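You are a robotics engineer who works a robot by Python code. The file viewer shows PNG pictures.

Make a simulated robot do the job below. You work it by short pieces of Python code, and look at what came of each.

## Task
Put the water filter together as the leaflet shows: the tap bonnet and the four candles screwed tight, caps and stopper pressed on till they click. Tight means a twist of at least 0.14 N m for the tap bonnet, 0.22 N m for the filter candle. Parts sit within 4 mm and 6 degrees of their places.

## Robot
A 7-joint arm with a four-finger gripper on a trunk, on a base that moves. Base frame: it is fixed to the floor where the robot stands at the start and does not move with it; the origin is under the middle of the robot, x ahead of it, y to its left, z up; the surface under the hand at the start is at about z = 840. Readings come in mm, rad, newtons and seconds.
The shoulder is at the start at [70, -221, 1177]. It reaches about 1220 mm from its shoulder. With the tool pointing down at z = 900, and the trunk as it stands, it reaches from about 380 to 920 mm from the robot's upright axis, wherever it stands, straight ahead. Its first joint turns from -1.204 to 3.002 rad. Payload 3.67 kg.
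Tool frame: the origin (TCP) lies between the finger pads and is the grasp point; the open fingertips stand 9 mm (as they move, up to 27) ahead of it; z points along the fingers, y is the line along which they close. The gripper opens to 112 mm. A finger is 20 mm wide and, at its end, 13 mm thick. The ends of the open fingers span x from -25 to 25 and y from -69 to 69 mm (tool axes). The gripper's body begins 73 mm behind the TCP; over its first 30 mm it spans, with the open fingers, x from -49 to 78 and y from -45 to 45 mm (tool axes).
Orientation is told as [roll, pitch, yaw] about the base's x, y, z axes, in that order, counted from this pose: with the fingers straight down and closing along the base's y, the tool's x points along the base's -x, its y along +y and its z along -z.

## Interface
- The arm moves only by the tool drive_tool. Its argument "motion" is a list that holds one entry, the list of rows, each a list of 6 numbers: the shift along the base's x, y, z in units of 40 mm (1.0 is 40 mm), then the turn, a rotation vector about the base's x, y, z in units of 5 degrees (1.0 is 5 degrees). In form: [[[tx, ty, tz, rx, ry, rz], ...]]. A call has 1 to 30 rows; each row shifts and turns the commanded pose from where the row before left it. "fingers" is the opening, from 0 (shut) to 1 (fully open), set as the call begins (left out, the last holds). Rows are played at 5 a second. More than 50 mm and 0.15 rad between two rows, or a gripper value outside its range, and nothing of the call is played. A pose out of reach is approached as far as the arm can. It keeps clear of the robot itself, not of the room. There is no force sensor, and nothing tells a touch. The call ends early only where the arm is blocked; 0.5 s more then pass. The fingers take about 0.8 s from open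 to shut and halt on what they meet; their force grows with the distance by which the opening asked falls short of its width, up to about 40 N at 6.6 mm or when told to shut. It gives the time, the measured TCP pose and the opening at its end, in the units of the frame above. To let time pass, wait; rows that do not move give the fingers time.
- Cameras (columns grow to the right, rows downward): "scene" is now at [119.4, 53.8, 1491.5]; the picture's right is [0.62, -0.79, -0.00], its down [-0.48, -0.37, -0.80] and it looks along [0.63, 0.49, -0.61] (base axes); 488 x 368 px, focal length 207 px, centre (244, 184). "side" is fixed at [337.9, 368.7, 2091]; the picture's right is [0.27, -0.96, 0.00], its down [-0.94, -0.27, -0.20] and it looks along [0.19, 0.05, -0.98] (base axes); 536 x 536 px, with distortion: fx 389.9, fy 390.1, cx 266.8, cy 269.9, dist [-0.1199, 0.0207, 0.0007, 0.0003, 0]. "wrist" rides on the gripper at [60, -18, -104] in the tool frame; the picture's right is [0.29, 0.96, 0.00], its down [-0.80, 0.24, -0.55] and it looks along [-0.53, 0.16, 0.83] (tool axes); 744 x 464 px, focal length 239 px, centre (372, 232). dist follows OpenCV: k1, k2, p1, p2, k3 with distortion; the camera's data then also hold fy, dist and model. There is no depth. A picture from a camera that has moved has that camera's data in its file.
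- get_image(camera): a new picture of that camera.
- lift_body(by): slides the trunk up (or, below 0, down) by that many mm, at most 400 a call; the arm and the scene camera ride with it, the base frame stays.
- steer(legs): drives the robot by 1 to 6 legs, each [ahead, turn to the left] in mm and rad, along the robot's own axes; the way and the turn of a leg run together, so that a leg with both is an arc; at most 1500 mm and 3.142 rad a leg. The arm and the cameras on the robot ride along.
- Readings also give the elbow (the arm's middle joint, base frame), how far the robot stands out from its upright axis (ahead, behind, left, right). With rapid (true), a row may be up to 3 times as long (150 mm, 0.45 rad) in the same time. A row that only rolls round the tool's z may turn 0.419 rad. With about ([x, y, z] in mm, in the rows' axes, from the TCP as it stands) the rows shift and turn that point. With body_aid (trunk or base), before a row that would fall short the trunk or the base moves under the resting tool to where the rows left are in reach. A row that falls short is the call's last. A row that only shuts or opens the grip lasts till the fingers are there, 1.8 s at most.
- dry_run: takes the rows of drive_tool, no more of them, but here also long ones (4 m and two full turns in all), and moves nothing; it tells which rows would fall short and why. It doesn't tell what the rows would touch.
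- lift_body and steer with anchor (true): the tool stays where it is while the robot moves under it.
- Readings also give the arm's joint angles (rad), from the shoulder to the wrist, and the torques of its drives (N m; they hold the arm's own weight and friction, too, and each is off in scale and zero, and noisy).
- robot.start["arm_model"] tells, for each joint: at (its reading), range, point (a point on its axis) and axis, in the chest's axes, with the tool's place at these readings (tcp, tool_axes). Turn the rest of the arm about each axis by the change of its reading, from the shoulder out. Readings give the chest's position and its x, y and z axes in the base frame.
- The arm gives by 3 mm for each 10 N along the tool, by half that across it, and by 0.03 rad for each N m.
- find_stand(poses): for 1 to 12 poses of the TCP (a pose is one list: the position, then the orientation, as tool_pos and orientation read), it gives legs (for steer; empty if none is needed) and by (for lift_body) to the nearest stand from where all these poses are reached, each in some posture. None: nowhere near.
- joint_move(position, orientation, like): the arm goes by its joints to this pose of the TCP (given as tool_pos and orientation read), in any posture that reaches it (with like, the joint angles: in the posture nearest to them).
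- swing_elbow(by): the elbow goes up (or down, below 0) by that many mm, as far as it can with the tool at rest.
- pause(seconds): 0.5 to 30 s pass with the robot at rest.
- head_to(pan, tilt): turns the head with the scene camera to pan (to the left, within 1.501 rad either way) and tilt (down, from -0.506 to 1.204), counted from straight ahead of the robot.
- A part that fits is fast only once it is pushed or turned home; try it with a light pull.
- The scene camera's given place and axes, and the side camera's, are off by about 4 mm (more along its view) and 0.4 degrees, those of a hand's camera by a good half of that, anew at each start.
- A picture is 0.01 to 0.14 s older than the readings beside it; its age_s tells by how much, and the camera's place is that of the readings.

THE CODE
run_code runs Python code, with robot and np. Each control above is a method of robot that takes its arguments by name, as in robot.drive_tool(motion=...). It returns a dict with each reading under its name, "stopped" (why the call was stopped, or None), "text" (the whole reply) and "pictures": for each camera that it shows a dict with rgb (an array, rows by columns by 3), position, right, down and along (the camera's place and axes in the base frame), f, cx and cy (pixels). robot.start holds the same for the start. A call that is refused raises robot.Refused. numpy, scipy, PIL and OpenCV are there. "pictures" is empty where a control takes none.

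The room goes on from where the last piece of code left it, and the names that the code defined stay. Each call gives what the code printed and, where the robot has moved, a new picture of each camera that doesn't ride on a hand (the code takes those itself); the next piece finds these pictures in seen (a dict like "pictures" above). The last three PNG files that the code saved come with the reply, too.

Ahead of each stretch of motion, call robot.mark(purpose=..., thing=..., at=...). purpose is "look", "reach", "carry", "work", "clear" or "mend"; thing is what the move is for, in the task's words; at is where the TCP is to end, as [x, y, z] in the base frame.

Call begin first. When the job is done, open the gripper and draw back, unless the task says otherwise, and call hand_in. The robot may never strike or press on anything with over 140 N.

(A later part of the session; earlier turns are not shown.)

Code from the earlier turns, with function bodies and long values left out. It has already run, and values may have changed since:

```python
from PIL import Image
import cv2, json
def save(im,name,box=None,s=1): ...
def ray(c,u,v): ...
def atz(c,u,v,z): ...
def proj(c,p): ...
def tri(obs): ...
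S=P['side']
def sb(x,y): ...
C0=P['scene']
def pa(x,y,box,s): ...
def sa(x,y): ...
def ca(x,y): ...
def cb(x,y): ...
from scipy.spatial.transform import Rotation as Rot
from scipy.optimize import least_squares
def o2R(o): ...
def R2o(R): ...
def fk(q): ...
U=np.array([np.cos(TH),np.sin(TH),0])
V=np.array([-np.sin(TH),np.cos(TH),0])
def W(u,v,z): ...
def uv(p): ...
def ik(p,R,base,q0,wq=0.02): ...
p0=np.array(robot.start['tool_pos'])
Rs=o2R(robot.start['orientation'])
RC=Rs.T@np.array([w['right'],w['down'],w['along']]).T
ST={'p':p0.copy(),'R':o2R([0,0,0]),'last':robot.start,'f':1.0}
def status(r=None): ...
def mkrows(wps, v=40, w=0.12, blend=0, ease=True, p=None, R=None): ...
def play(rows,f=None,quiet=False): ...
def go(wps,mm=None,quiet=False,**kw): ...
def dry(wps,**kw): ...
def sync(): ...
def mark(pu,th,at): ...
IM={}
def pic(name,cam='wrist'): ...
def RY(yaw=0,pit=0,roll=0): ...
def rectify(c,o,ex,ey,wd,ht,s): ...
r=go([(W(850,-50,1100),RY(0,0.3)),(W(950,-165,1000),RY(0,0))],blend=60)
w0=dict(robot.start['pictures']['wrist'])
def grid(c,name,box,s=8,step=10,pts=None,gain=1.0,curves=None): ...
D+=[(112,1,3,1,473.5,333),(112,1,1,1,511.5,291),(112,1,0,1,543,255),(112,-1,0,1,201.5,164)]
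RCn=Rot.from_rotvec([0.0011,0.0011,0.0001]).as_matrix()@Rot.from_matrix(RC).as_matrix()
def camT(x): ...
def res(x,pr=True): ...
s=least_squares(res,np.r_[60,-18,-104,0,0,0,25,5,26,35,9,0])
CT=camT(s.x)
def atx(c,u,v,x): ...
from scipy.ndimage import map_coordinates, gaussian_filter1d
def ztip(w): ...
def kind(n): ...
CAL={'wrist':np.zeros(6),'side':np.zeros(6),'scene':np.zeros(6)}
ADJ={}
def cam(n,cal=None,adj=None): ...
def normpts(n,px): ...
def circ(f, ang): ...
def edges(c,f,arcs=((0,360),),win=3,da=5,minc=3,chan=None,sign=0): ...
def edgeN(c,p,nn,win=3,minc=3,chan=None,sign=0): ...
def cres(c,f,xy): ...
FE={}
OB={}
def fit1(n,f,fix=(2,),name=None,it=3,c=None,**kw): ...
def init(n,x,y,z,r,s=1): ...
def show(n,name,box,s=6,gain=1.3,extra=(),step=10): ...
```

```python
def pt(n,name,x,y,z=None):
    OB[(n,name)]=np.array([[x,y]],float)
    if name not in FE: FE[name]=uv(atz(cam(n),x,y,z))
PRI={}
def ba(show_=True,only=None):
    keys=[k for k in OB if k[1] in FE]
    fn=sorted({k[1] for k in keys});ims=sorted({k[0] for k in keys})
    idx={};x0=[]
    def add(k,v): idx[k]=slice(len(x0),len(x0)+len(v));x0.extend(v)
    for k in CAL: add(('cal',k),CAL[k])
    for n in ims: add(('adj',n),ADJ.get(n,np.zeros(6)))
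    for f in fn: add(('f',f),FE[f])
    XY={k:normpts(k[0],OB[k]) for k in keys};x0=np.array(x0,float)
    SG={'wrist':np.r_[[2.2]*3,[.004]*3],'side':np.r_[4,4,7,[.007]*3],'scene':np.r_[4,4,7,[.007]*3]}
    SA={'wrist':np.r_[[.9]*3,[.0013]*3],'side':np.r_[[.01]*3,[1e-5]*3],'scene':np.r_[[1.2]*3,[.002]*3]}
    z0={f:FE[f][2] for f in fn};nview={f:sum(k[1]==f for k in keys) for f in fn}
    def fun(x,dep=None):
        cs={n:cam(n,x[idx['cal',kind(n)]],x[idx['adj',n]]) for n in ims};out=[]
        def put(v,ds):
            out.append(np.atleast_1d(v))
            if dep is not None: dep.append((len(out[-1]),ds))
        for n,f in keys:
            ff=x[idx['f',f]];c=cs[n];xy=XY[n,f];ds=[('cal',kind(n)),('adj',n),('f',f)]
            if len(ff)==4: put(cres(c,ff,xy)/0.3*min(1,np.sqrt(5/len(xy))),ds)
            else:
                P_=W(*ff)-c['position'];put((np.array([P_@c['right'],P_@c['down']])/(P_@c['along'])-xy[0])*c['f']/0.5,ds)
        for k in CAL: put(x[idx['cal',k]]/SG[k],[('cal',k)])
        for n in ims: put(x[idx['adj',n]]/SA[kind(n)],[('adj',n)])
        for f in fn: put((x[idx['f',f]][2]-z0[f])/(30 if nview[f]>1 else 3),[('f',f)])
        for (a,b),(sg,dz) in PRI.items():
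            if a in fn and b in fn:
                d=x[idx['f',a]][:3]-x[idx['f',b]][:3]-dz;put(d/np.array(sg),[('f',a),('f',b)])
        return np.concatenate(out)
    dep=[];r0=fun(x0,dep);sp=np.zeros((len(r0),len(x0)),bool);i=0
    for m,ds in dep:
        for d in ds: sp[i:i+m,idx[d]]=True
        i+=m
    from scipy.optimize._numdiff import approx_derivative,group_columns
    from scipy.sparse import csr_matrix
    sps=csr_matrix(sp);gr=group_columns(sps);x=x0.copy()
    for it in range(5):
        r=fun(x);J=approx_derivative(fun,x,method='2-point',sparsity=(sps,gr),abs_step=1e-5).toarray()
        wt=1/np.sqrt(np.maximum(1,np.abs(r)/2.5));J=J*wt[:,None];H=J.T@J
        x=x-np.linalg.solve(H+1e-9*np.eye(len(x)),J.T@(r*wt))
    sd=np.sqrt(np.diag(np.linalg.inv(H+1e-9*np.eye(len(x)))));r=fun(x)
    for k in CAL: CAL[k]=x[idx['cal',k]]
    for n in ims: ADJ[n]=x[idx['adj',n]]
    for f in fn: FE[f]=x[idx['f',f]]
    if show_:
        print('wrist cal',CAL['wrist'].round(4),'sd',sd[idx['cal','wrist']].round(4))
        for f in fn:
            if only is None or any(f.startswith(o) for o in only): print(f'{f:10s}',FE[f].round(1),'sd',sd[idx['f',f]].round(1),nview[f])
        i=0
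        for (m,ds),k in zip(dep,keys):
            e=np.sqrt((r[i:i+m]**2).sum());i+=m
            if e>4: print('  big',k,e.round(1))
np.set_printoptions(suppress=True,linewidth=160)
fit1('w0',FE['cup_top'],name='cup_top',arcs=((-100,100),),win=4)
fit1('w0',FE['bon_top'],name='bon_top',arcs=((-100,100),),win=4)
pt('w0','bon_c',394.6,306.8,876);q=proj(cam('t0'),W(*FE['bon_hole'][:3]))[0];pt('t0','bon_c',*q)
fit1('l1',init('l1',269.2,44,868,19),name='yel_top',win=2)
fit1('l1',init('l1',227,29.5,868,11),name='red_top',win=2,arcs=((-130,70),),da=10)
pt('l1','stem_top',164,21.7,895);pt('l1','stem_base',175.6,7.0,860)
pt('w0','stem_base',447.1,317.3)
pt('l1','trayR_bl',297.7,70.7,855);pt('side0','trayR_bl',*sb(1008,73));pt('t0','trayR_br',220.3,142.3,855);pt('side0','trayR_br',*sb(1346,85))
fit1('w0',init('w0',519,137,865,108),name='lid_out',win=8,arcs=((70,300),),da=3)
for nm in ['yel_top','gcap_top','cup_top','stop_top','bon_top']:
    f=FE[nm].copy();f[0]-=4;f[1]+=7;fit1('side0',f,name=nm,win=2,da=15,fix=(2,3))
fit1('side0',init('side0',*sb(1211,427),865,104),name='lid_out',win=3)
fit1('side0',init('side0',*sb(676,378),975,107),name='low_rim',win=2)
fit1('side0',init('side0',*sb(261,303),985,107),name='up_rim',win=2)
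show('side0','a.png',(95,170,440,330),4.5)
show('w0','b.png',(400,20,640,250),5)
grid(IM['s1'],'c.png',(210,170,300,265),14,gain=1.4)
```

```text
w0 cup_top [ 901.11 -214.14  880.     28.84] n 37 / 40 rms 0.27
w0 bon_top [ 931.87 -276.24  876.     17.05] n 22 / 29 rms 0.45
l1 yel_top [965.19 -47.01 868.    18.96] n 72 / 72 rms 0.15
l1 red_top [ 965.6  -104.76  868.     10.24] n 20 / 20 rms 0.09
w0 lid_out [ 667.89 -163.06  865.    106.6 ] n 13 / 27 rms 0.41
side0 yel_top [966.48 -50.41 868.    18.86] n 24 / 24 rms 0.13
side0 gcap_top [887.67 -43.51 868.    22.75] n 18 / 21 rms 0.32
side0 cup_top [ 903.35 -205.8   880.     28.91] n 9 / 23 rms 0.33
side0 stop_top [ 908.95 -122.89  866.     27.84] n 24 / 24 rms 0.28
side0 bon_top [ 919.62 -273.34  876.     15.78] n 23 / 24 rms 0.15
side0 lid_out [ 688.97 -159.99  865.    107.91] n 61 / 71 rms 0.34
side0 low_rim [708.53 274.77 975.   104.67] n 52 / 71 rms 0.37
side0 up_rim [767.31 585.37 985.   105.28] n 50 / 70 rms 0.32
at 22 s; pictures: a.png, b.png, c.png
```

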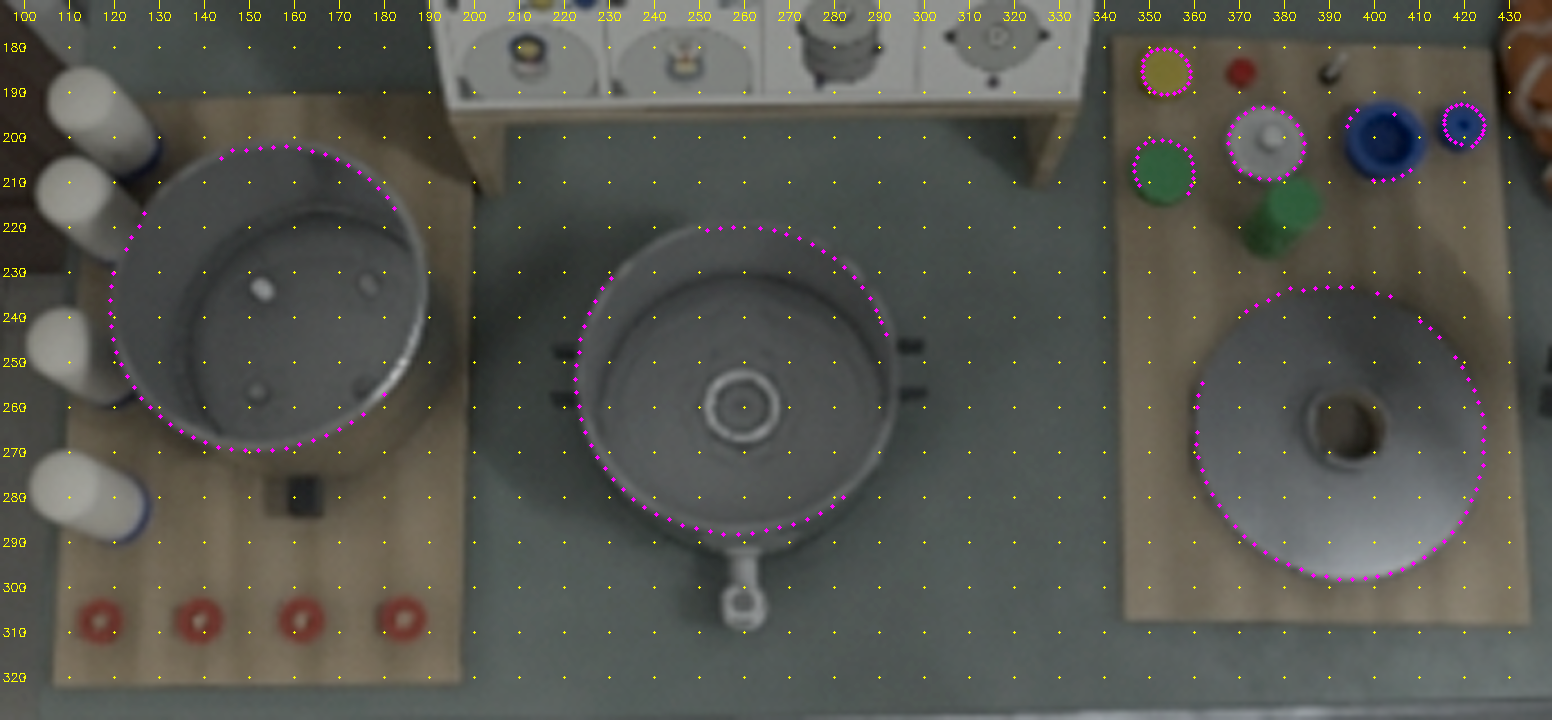

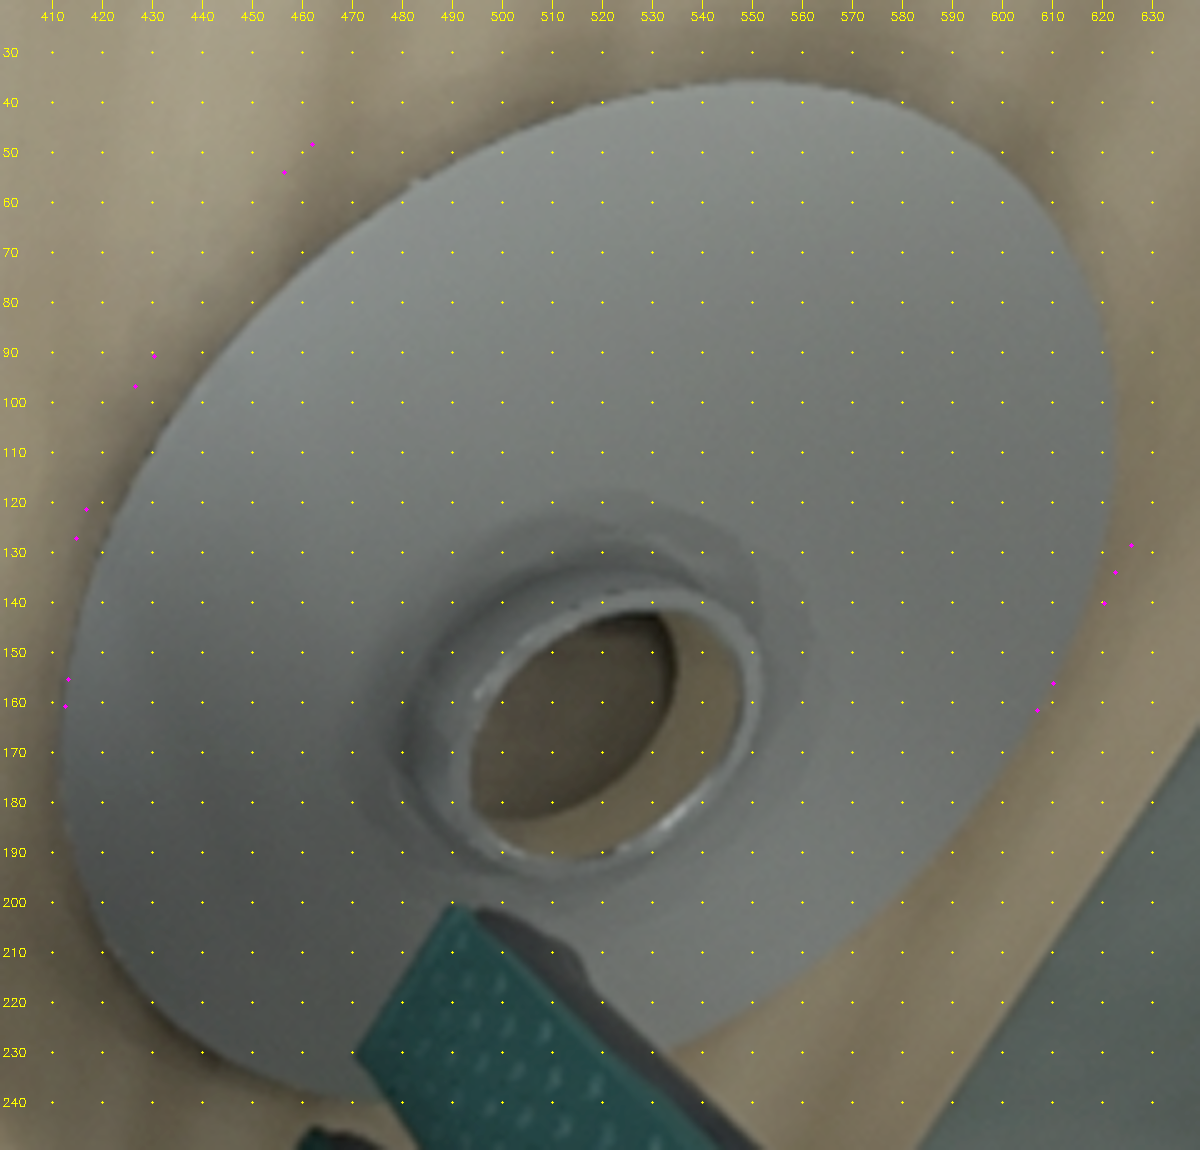

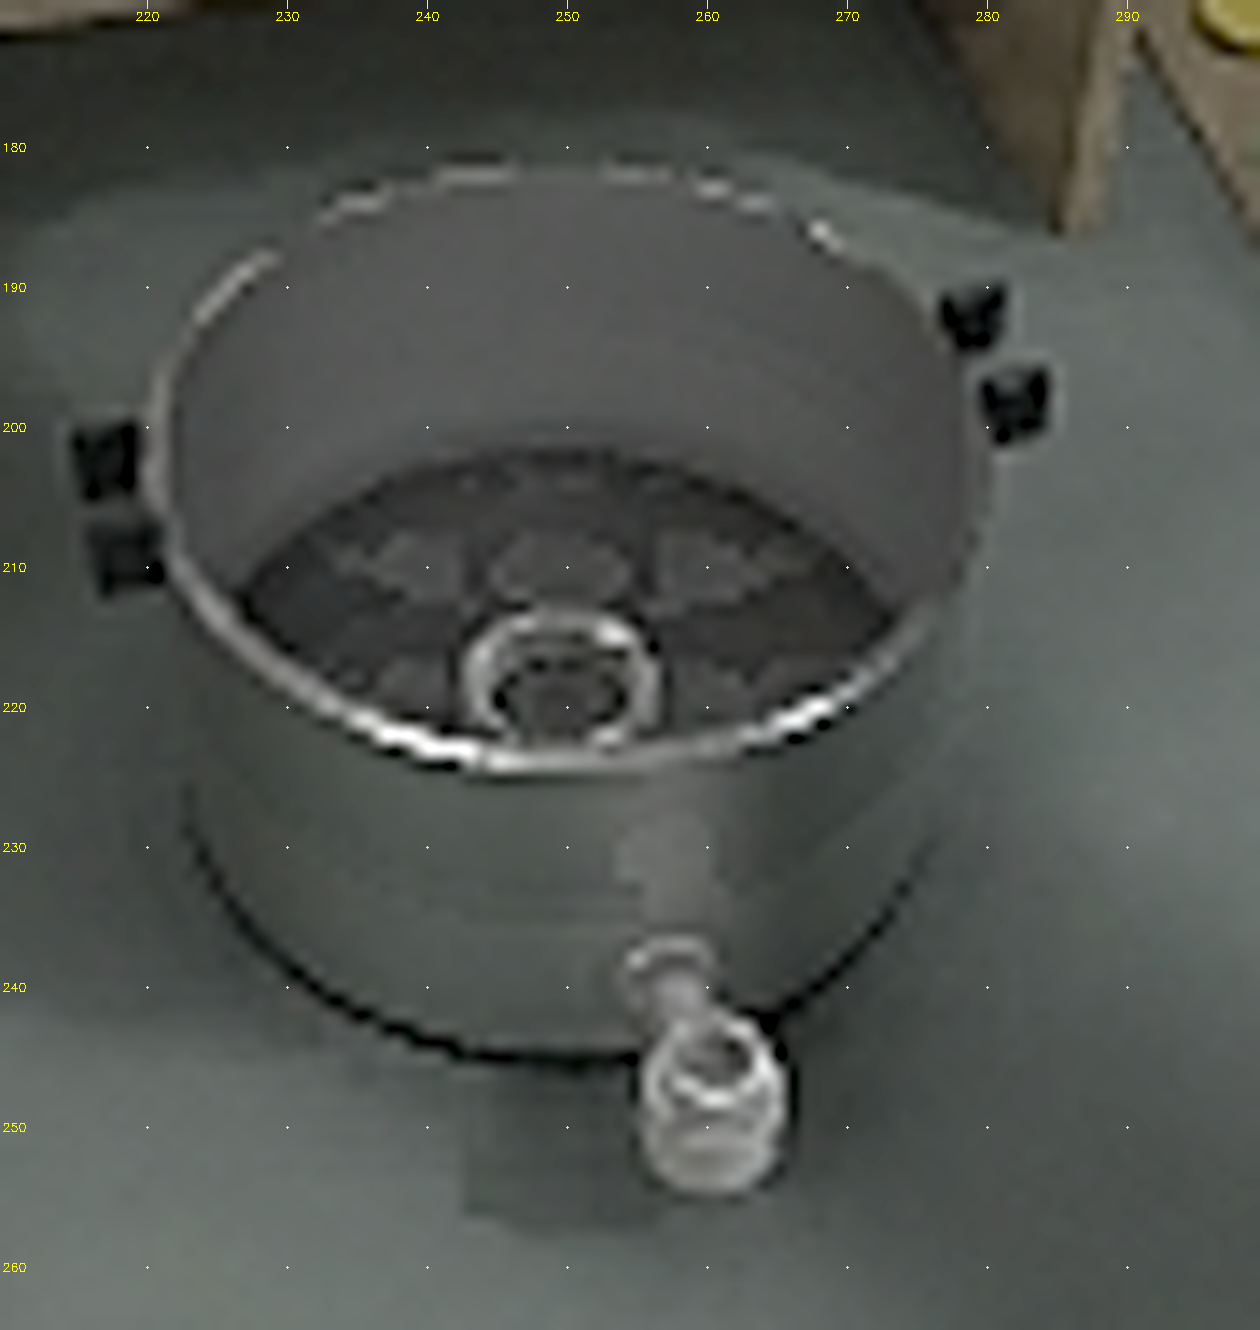

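```python
def fitp(n,px,z,name=None,refine=True,**kw):
    c=cam(n);P_=np.array([uv(atz(c,*p,z)) for p in px]);A=np.c_[2*P_[:,:2],np.ones(len(P_))];s=np.linalg.lstsq(A,(P_[:,:2]**2).sum(1),rcond=None)[0]
    f=np.array([s[0],s[1],z,np.sqrt(s[2]+s[0]**2+s[1]**2)])
    if refine: kw.setdefault('win',2);return fit1(n,f,name=name,**kw)
    print(n,name,f.round(2))
    if name: OB[n,name]=np.array(px,float);FE.setdefault(name,f)
    return f
fitp('w0',[(412,175),(460,74),(550,35.5),(622.5,105),(580,199),(440,232)],858,'lid_out',arcs=((70,320),),da=3)
fitp('w0',[(493.5,172),(510,148),(535,142),(548,160),(530,185),(510,191)],885,'neck_in')
fitp('w0',[(384.3,305),(394,313.5),(405,306),(394.5,299.5)],865,'bon_top',arcs=((-100,100),),win=1.5)
fitp('w0',[(417,303),(434,316.5),(455.5,301),(438,290.8)],870,'cup_top',arcs=((-100,100),),win=1.5)
fitp('side0',[(393.2,200.8),(402.5,192.2),(411.5,200.8),(402.5,209.8)],870,'cup_top',win=1.5,da=15)
del OB['side0','gcap_top']
fitp('side0',[(346.6,208),(353,201.2),(360,208),(353.3,214.5)],857,'gcap_top',win=1.5,da=15)
fitp('side0',[(376.2,214.5),(382,209),(388,214.5),(382,220)],925,'cart_top',refine=False)
pt('side0','red_c',370.4,185.4,857);q=proj(cam('l1'),W(*FE['red_top'][:3]))[0];pt('l1','red_c',*q)
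pt('side0','stem_top',393.3,182.2)
PRI['stem_top','stem_base']=((.2,.2,30),[0,0,35])
# rim centre lines
fitp('s1',[(220.7,200),(226,189.3),(243,182),(260,182.8),(268.5,186.3),(280.3,203),(266.5,220.3),(248,223.6),(236,221),(225,213)],965,'low_rim',refine=False)
fitp('side0',[(223,254),(231.5,231),(259,220),(283,228),(293.6,250),(284,278),(258,287.8),(233,277)],965,'low_rim',refine=False)
del OB['side0','up_rim']
pt('s1','tap',260.6,244.8,900);pt('side0','tap',259.8,303.3)
pt('s1','ring',249.6,218.3,860);pt('side0','ring',259.5,259.4)
pt('s0','tap',*cb(487,393))
ba()
```

```text
w0 lid_out [ 689.07 -159.25  858.    108.41] n 84 / 84 rms 0.25
w0 neck_in [ 686.75 -162.09  885.     25.91] n 58 / 72 rms 0.36
w0 bon_top [ 925.01 -275.74  865.     16.33] n 40 / 40 rms 0.09
w0 cup_top [ 913.3  -210.08  870.     30.04] n 37 / 40 rms 0.27
side0 cup_top [ 910.45 -214.25  870.     30.14] n 22 / 23 rms 0.2
side0 gcap_top [889.31 -44.86 857.    25.46] n 19 / 24 rms 0.46
side0 cart_top [ 841.52 -121.05  925.     18.88]
s1 low_rim [716.93 275.97 965.   105.57]
side0 low_rim [711.86 273.07 965.   105.35]
wrist cal [-0.0214  1.4489  0.1897  0.0005 -0.0011  0.0009] sd [2.0118 1.8769 1.6456 0.0027 0.0028 0.0023]
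bon_c      [ 925.  -276.7  867.1] sd [2.2 2.4 2.4] 2
bon_hole   [ 923.7 -273.1  876.     3.7] sd [2.2 2.6 3.  0.1] 1
bon_top    [ 925.1 -276.7  866.4   16.5] sd [2.1 2.4 2.3 0.1] 3
cart_top   [ 844.5 -120.7  921.9   19.4] sd [2.  2.1 2.1 0.2] 2
cup_in     [ 910.1 -211.5  880.    20.5] sd [2.1 2.2 3.  0.3] 1
cup_top    [ 911.  -212.2  873.6   29.8] sd [2.1 2.2 2.3 0.2] 3
gcap_top   [892.1 -42.4 856.1  24.1] sd [2.1 2.2 2.2 0.2] 2
lid_out    [ 690.9 -160.   858.9  108.3] sd [1.9 2.1 2.3 0.5] 2
low_rim    [714.4 275.9 966.3 105.5] sd [3.1 2.1 8.3 0.9] 2
neck_in    [ 688.8 -162.2  885.    26. ] sd [2.3 3.1 3.  0.4] 1
red_c      [ 971.1 -109.2  861.9] sd [4.  3.5 5.5] 2
red_top    [ 966.6 -105.7  868.    10.3] sd [3.4 3.1 3.  0.3] 1
ring       [718.9 275.  862.6] sd [ 3.9  2.5 10.6] 2
stem_base  [ 971.4 -180.1  852.9] sd [2.2 2.4 2.5] 2
stem_top   [ 971.4 -180.1  887.3] sd [2.2 2.4 2.6] 2
stop_knob  [ 913.3 -126.8  882.     8. ] sd [2.1 2.4 3.  0.2] 1
stop_top   [ 914.2 -124.1  857.7   28.9] sd [2.1 2.2 2.4 0.2] 2
tap        [571.9 275.9 900. ] sd [2.6 2.4 8.6] 3
trayR_bl   [1006.1  -14.   849.1] sd [5.  2.9 6.5] 2
trayR_br   [1001.1 -320.9  834.2] sd [ 8.1 10.1 19.2] 2
yel_top    [973.  -51.7 858.8  19.5] sd [2.2 2.2 2.1 0.1] 3
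  big ('side0', 'gcap_top') 5.2
at 22 s; pictures: none, as the robot has not moved
```

```python
def camtool(n=None):
    cal=CAL['wrist'];Rc=RCn@Rot.from_rotvec(cal[3:]).as_matrix();p=np.array([61,-19.2,-103.5])+RCn@cal[:3]
    return dict(position=p,right=Rc[:,0],down=Rc[:,1],along=Rc[:,2],f=238.9,cx=371.5,cy=231.5)
def toolpose(n):
    c=cam(n);t=camtool();Rc=np.array([c['right'],c['down'],c['along']]).T;Rt=Rc@np.array([t['right'],t['down'],t['along']])
    return c['position']-Rt@t['position'],Rt
def intool(n,f):
    p,R=toolpose(n);return R.T@(W(*f[:3])-p)
for p in [(15,0,27),(0,0,27),(-15,0,27),(15,0,60)]:
    q=proj(CT,p)[0];o,d=ray(camtool(),*q);print(p,q.round(1),(o+d*(p[2]-o[2])/d[2]).round(2))
def tcp_for(p,R,off): return np.array(p)-R@np.array(off,float)
R=RY(np.radians(50));tg=tcp_for(W(971.4-2,-180.1-1,887+14),R,(15,0,27))
print(uv(tg))
r=go([(tg,R)],v=30)
c=pic('t1');grid(c,'a.png',(270,60,500,260),6,gain=1.3);save(c,'b.png',None,1.5)
```

```text
(15, 0, 27) [378.3 175.2] [14.12 -1.21 27.  ]
(0, 0, 27) [370.9 198.4] [-1.03 -1.15 27.  ]
(-15, 0, 27) [364.1 219.2] [-16.24  -1.09  27.  ]
(15, 0, 60) [377.2 158.7] [13.61 -1.1  60.  ]
[ 979.04181415 -169.60933335  928.        ]
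t 24.2 uvz [ 979.7 -169.   927.1] cmd [ 979.  -169.6  928. ] o [ 0.005 -0.003  1.17 ] dR [0.005 0.003 0.001] open 30.3 stopped None
  q [1.991, 0.974, 0.714, 1.072, -1.103, -1.264, -0.829] tq [43.45, -17.51, 14.73, -8.29, 0.1, 0.19, -0.1] chest z 1177.2
at 24 s; pictures: scene, side, a.png, b.png
```

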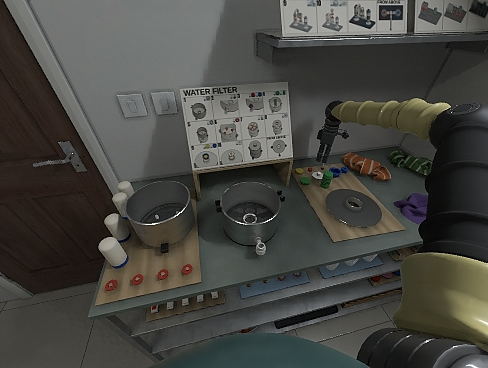

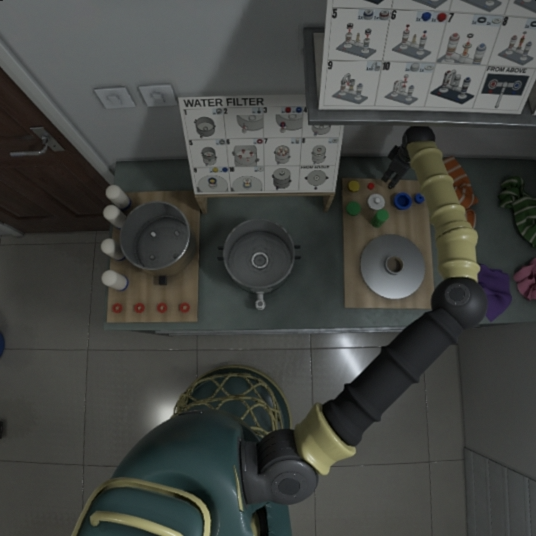

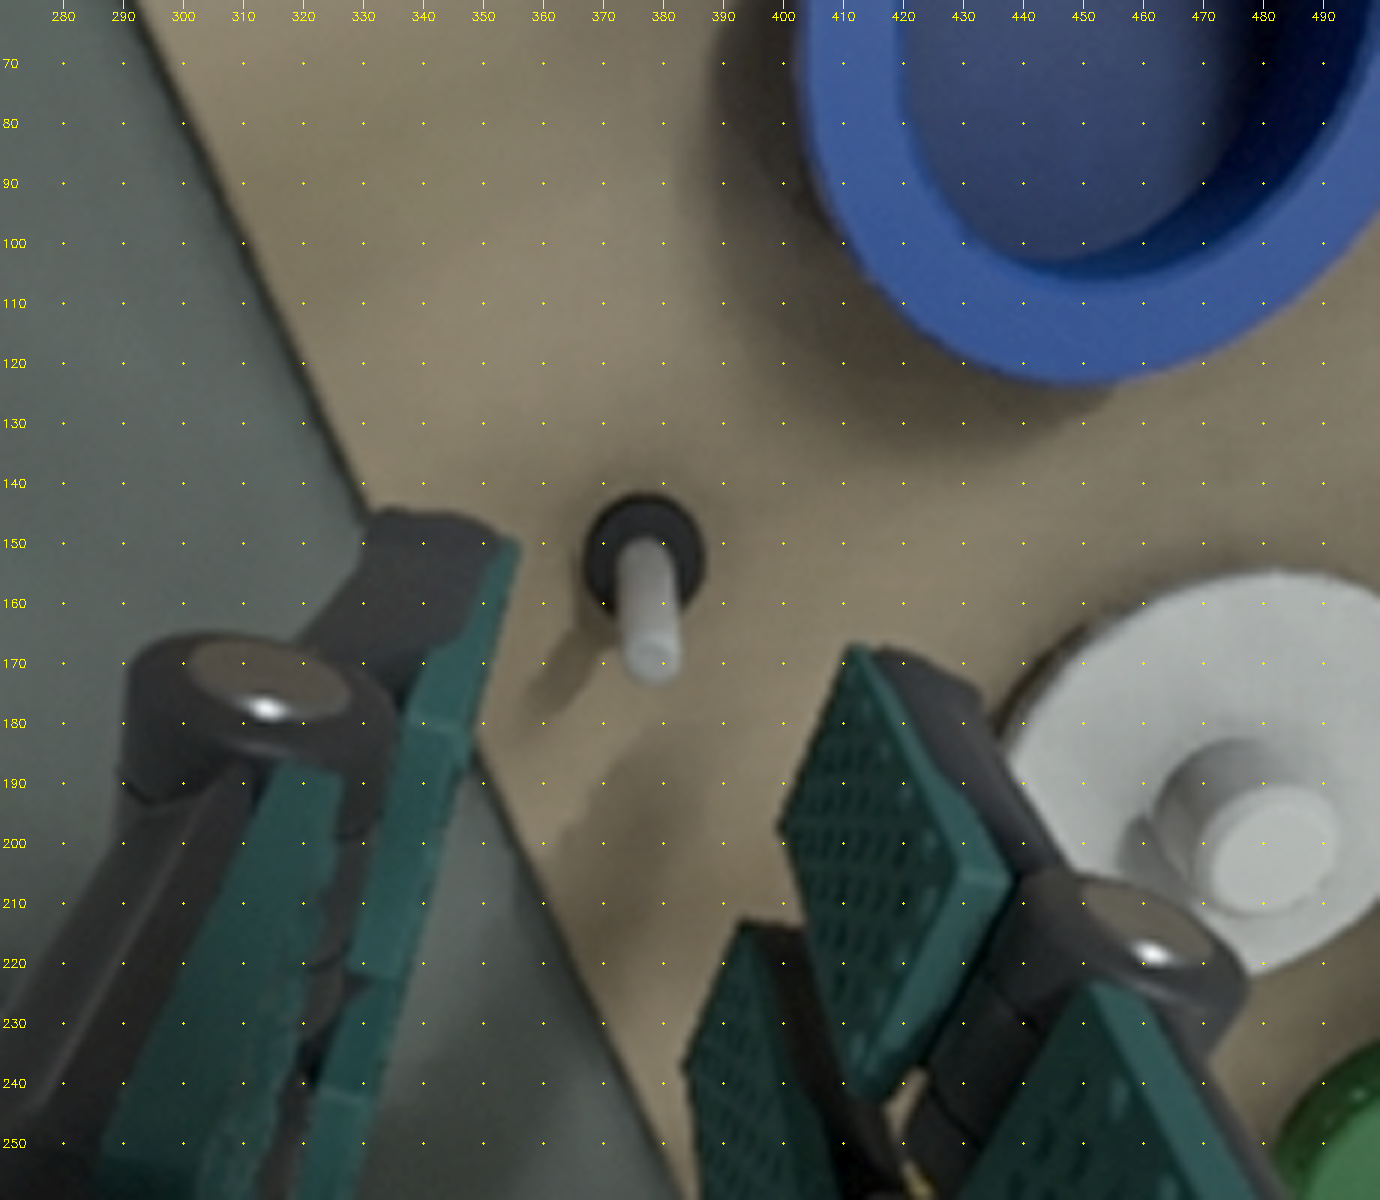

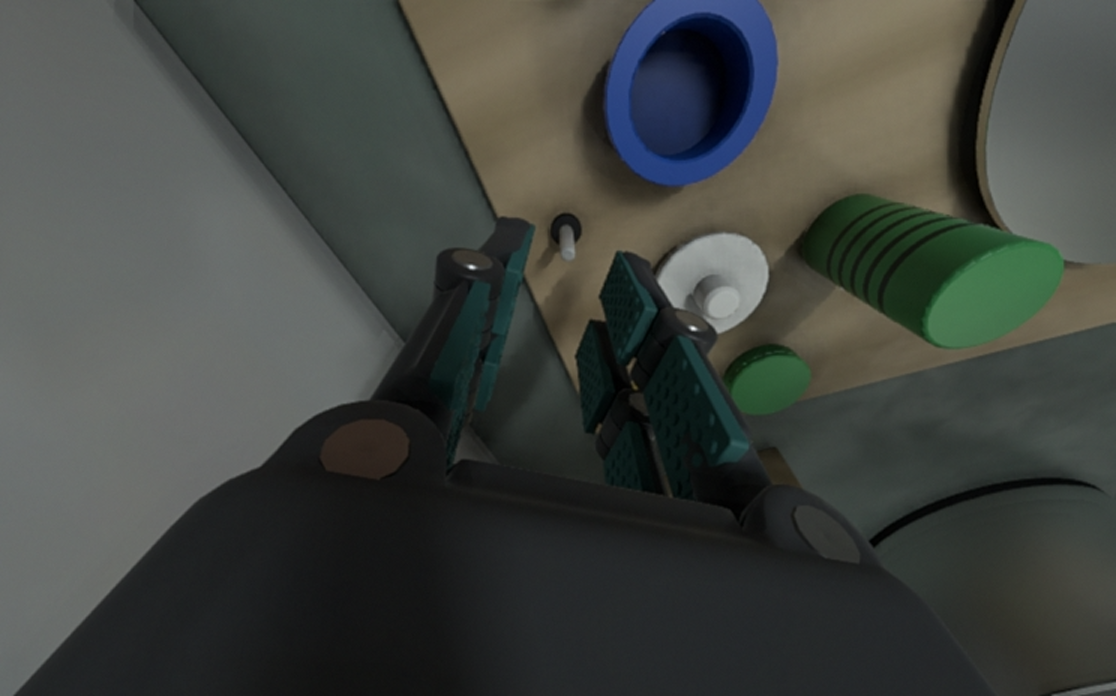

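```python
def track(n,name,win=4,**kw):
    return fit1(n,FE[name],name=name,win=win,**kw)
track('t1','cup_top',arcs=((-60,190),));
f=FE['cup_top'].copy();f[3]=21.2;FE['cup_in']=f;track('t1','cup_in',arcs=((-60,190),))
track('t1','stop_top',arcs=((110,330),))
fitp('t1',[(471,203),(478,191.5),(486,190.5),(492.5,198),(487,209),(477,211.5)],875,'stop_knob',da=10,win=1.5)
track('t1','cart_top',win=6)
track('t1','gcap_top',arcs=((-20,200),))
pt('t1','stem_top',378.3,168.8);
fit1('t1',init('t1',377,152.5,852,7.5),name='stem_disc',arcs=((100,360),(0,10)),da=10,win=2)
fit1('t1',init('t1',378.3,168.8,887,3),name='stem_rod',arcs=((-40,140),),da=15,win=1.5)
PRI['stem_disc','stem_base']=((.3,.3,1.0),[0,0,-1]);PRI['stem_rod','stem_top']=((.3,.3,.2),[0,0,0])
for a,b in [('cup_in','cup_top'),('bon_hole','bon_top'),('bon_c','bon_top'),('red_c','red_top')]: PRI[a,b]=((.1,.1,.1),[0,0,0])
PRI['stop_knob','stop_top']=((.1,.1,30),[0,0,15])
del OB['side0','gcap_top']
fitp('t1',[(535,165),(552,140),(575,130),(548,185)],848,'cart_bot',refine=False)
PRI['cart_bot','cart_top']=((.2,.2,30),[0,0,-74])
ba()
show('t1','a.png',(390,0,744,290),4.3)
print('stem in tool',intool('t1',FE['stem_top']).round(2),intool('t1',FE['stem_disc']).round(2))
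zt=intool('t1',FE['stem_top'])[2];print(atz(CT,378.3,168.8,zt))
print(uv(toolpose('t1')[0]))
```

```text
t1 cup_top [ 910.55 -211.12  873.59   29.72] n 50 / 50 rms 0.19
t1 cup_in [ 910.29 -212.11  873.59   21.69] n 36 / 50 rms 0.35
t1 stop_top [ 913.45 -122.24  857.65   29.17] n 44 / 44 rms 0.16
t1 stop_knob [ 913.73 -123.71  875.      8.33] n 33 / 34 rms 0.31
t1 cart_top [ 843.48 -119.57  921.87   19.81] n 61 / 68 rms 0.29
t1 gcap_top [889.9  -38.   856.11  23.77] n 43 / 44 rms 0.25
t1 stem_disc [ 971.38 -179.27  852.      7.74] n 26 / 27 rms 0.21
t1 stem_rod [ 970.71 -179.64  887.      3.07] n 12 / 12 rms 0.21
t1 cart_bot [ 841.72 -116.45  848.     21.22]
wrist cal [ 0.4936  2.146   0.2095  0.0043 -0.0009  0.0002] sd [1.1577 1.1517 1.1189 0.0019 0.0021 0.002 ]
bon_c      [ 924.3 -276.1  867.3] sd [1.2 1.3 1.3] 2
bon_hole   [ 924.3 -276.1  867.3    3.8] sd [1.2 1.3 1.3 0.1] 1
bon_top    [ 924.3 -276.1  867.3   16.4] sd [1.2 1.3 1.3 0.1] 3
cart_bot   [ 843.8 -119.7  852.3   20.7] sd [1.1 1.1 1.3 0.2] 1
cart_top   [ 843.6 -120.   921.9   19.7] sd [1.1 1.1 1.2 0.1] 3
cup_in     [ 910.  -211.8  874.2   21.3] sd [1.1 1.2 1.3 0.1] 2
cup_top    [ 910.1 -211.7  874.3   29.7] sd [1.1 1.2 1.3 0.1] 4
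gcap_top   [891.1 -44.  860.1  23.4] sd [1.1 1.3 1.5 0.2] 2
lid_out    [ 690.5 -159.7  860.3  108. ] sd [1.1 1.2 1.6 0.5] 2
low_rim    [713.5 275.2 966.  105.4] sd [2.7 1.6 8.3 0.9] 2
neck_in    [ 688.9 -161.1  885.    26.1] sd [1.6 2.4 3.  0.4] 1
red_c      [ 967.3 -106.9  866.3] sd [2.2 1.9 2.6] 2
red_top    [ 967.3 -106.8  866.3   10.3] sd [2.2 1.9 2.5 0.3] 1
ring       [717.9 274.3 862.3] sd [ 3.6  2.  10.6] 2
stem_base  [ 970.4 -179.8  853.6] sd [1.1 1.2 1.4] 2
stem_disc  [ 970.6 -179.7  852.8    7.7] sd [1.1 1.2 1.5 0.1] 1
stem_rod   [ 970.1 -179.9  887.7    2.9] sd [1.1 1.2 1.4 0.2] 1
stem_top   [ 970.4 -179.8  887.7] sd [1.1 1.2 1.3] 3
stop_knob  [ 913.2 -124.1  874.7    8.3] sd [1.1 1.1 1.3 0.1] 2
stop_top   [ 913.2 -124.   859.5   28.7] sd [1.1 1.1 1.3 0.1] 3
tap        [571.3 275.  899.5] sd [2.3 2.  8.6] 3
trayR_bl   [1005.   -13.9  849.4] sd [4.7 2.2 6.4] 2
trayR_br   [1003.9 -324.8  825.7] sd [ 7.8  9.8 18.9] 2
yel_top    [971.9 -51.5 859.4  19.5] sd [1.2 1.2 1.3 0.1] 3
  big ('t1', 'cup_in') 4.9
stem in tool [14.4  -0.44 37.95] [14.32 -0.72 72.91]
[15.22463947  0.1847697  37.94869115]
[ 979.44166153 -168.59220036  925.68314792]
at 24 s; pictures: a.png
```

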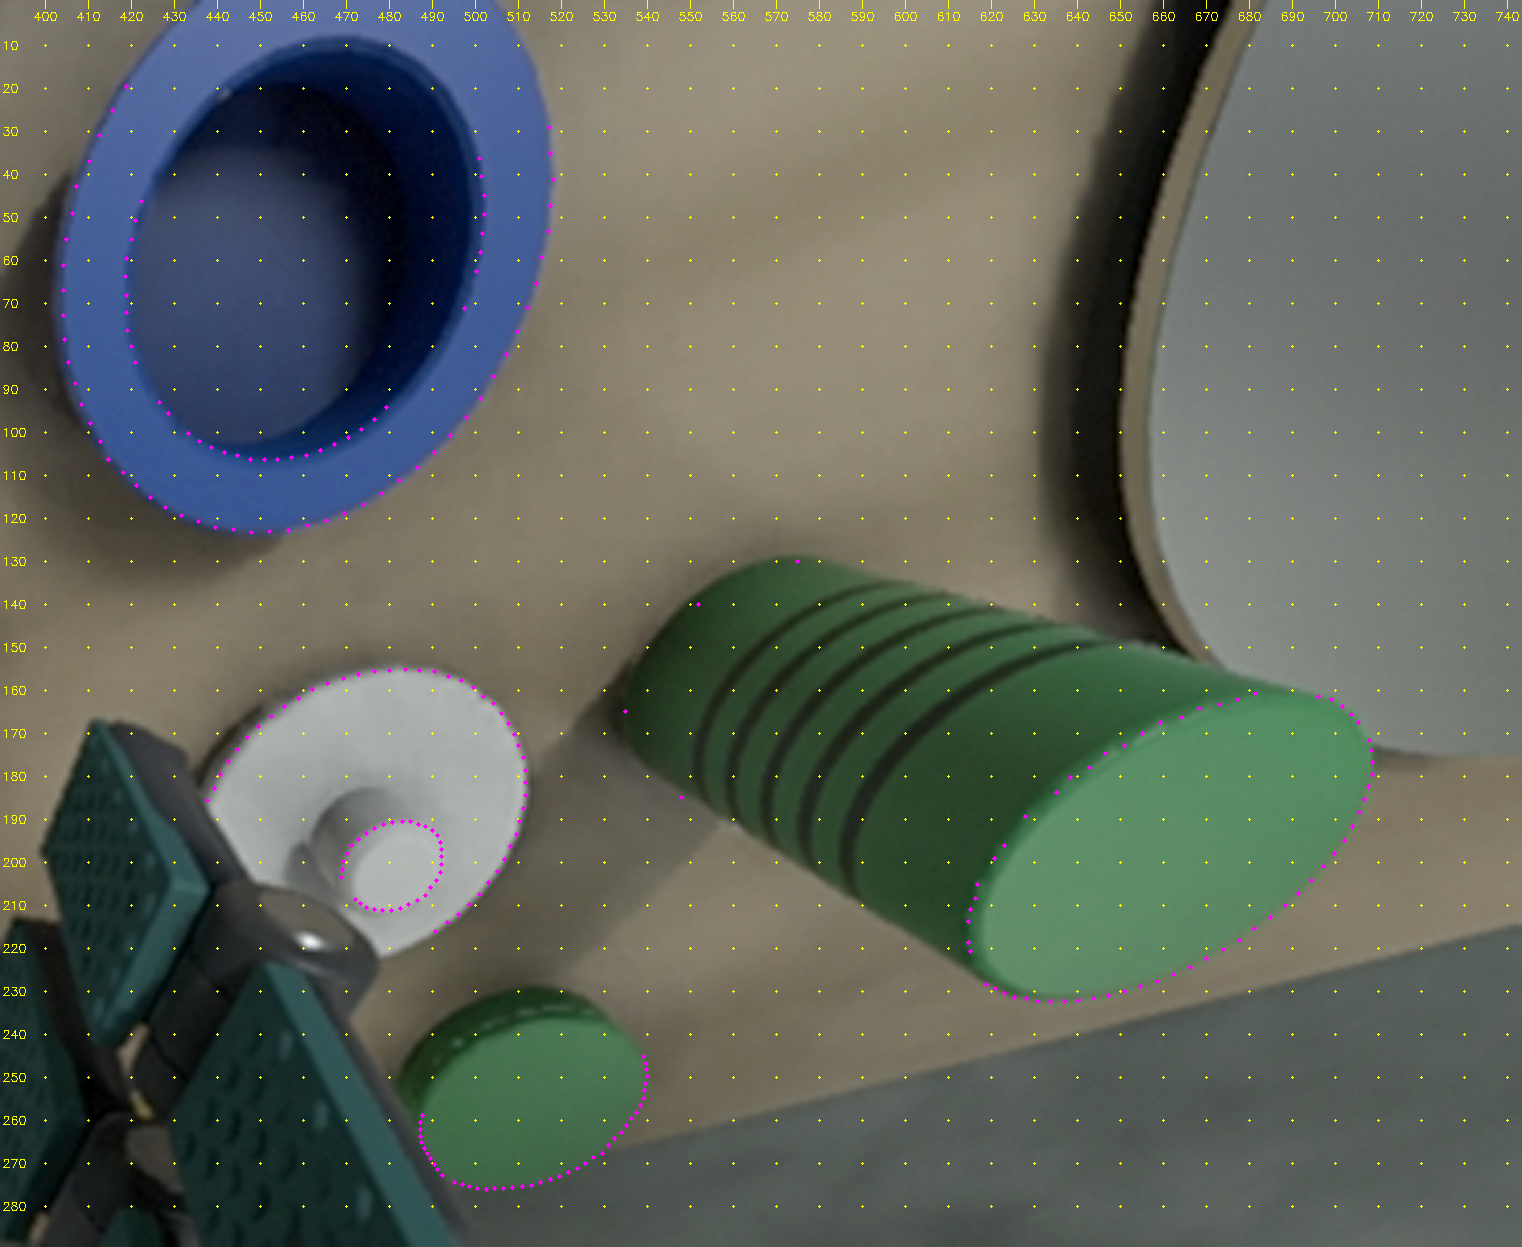

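```python
def rel(d,R=None): return (ST['p']+W(*d),R)
def grip(mm,n=1):
    return play([[0]*6]*n,mm/112)
go([rel((0,0,-24))],v=12,mm=14)
grip(2)
c=pic('t2');grid(c,'a.png',(300,100,460,260),7,gain=1.3)
```

```text
t 25.1 uvz [ 980.1 -169.3  903.1] cmd [ 979.  -169.6  904. ] o [ 0.005 -0.003  1.17 ] dR [0.005 0.003 0.001] open 14.4 stopped None
  q [1.95, 0.976, 0.731, 1.068, -1.11, -1.241, -0.829] tq [42.81, -15.51, 13.95, -9.27, 0.3, 0.31, -0.15] chest z 1177.2
t 25.7 uvz [ 980.2 -169.4  903.3] cmd [ 979.  -169.6  904. ] o [-0.002 -0.006  1.172] dR [ 0.005 -0.004  0.003] open 6.2 stopped None
  q [1.953, 0.979, 0.73, 1.075, -1.115, -1.23, -0.826] tq [43.22, -15.69, 13.89, -7.61, -0.19, 0.21, -0.19] chest z 1177.2
at 26 s; pictures: scene, side, a.png
```

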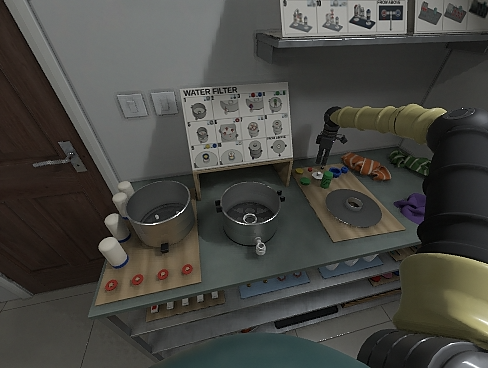

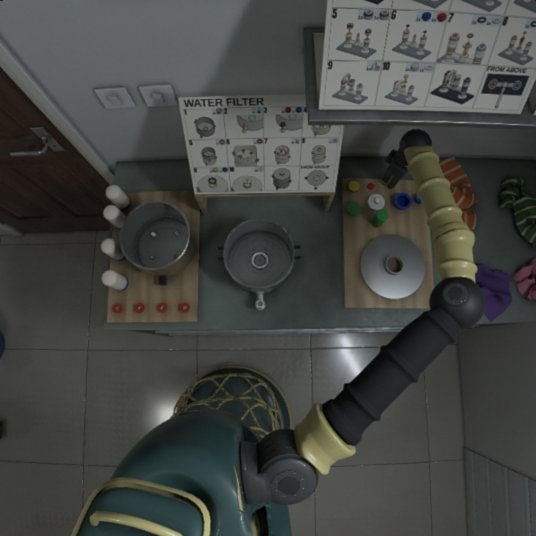

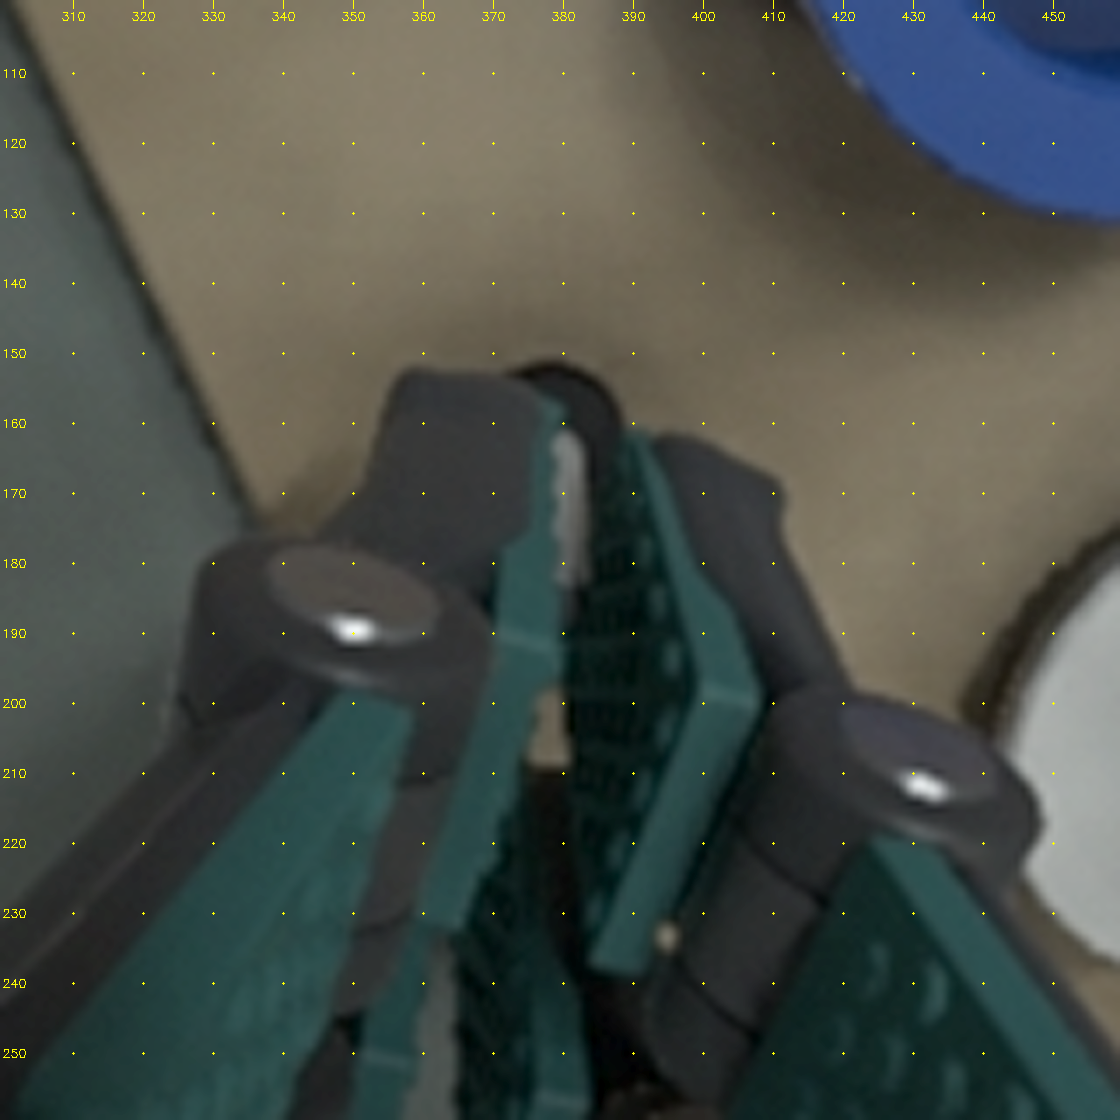

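```python
def vcam(p,R):
    t=camtool();return dict(position=p+R@t['position'],right=R@t['right'],down=R@t['down'],along=R@t['along'],f=238.9,cx=371.5,cy=231.5)
p1=W(640,245,1025);R1=RY(np.radians(65))
print(proj(vcam(p1,R1),[W(571,275,900),W(718,275,862),W(610,275,965)]).round())
mark('carry','tap stem',W(571,290,935))
wps=[rel((0,0,60)),(W(900,-100,1015),None),(p1,R1)]
dry(wps,blend=40)
go(wps,blend=40)
c=pic('p0');save(c,'a.png',None,2)
```

```text
[[445. 173.]
 [310. 179.]
 [416. 209.]]
18 every row is in reach
t 29.8 uvz [ 641.   245.8 1025.2] cmd [ 640.  245. 1025.] o [ 0.003 -0.001  1.435] dR [0.001 0.003 0.004] open 6.2 stopped None
  q [2.409, 0.991, 0.763, 2.304, -1.286, -1.251, 0.072] tq [29.52, -17.49, 14.45, -5.87, 0.12, 0.09, -0.25] chest z 1178.7
at 30 s; pictures: scene, side, a.png
```

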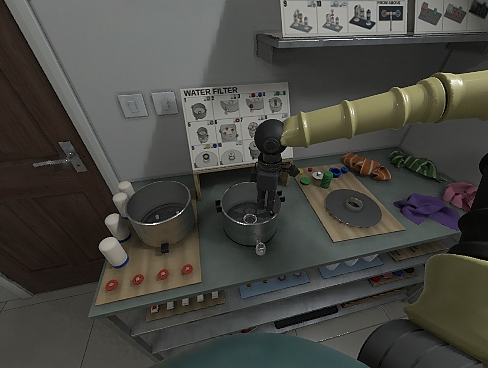

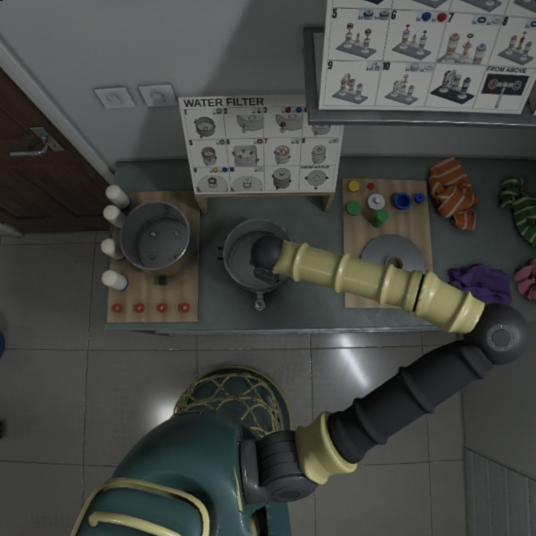

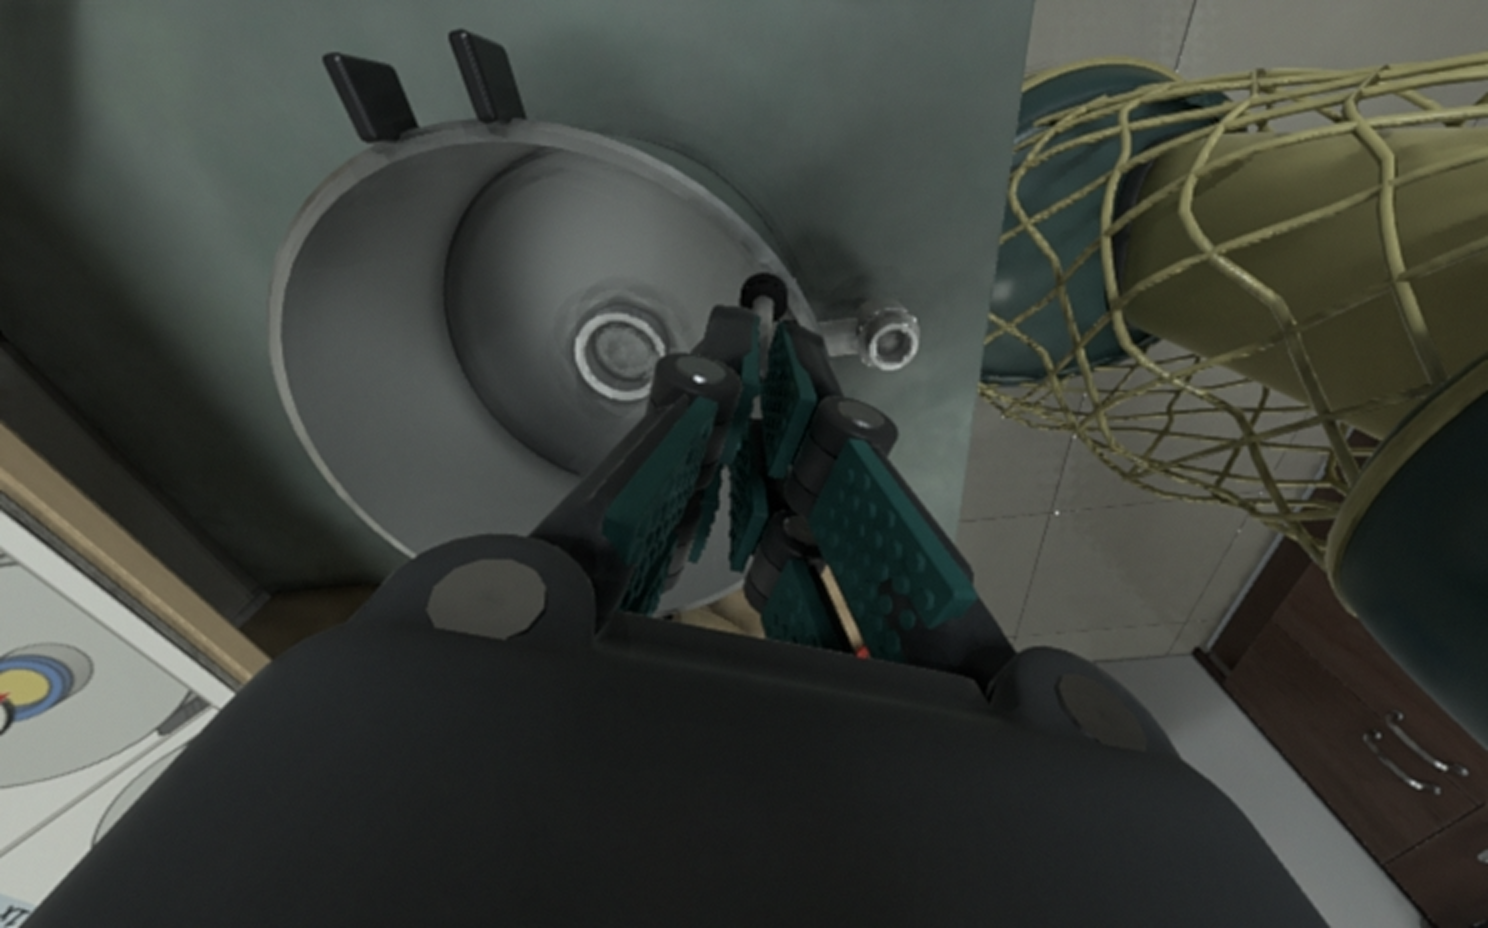

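```python
a=grid(IM['p0'],None,(350,125,420,215),12,gain=1.8);b=grid(IM['t2'],None,(350,125,420,215),12,gain=1.8)
Image.fromarray(np.hstack([a,b])).save('a.png')
grid(IM['p0'],'b.png',(400,140,475,200),16,gain=1.2)
grid(pic('s2','scene'),'c.png',(240,170,300,260),12,gain=1.5)
```

```text
at 30 s; pictures: a.png, b.png, c.png
```

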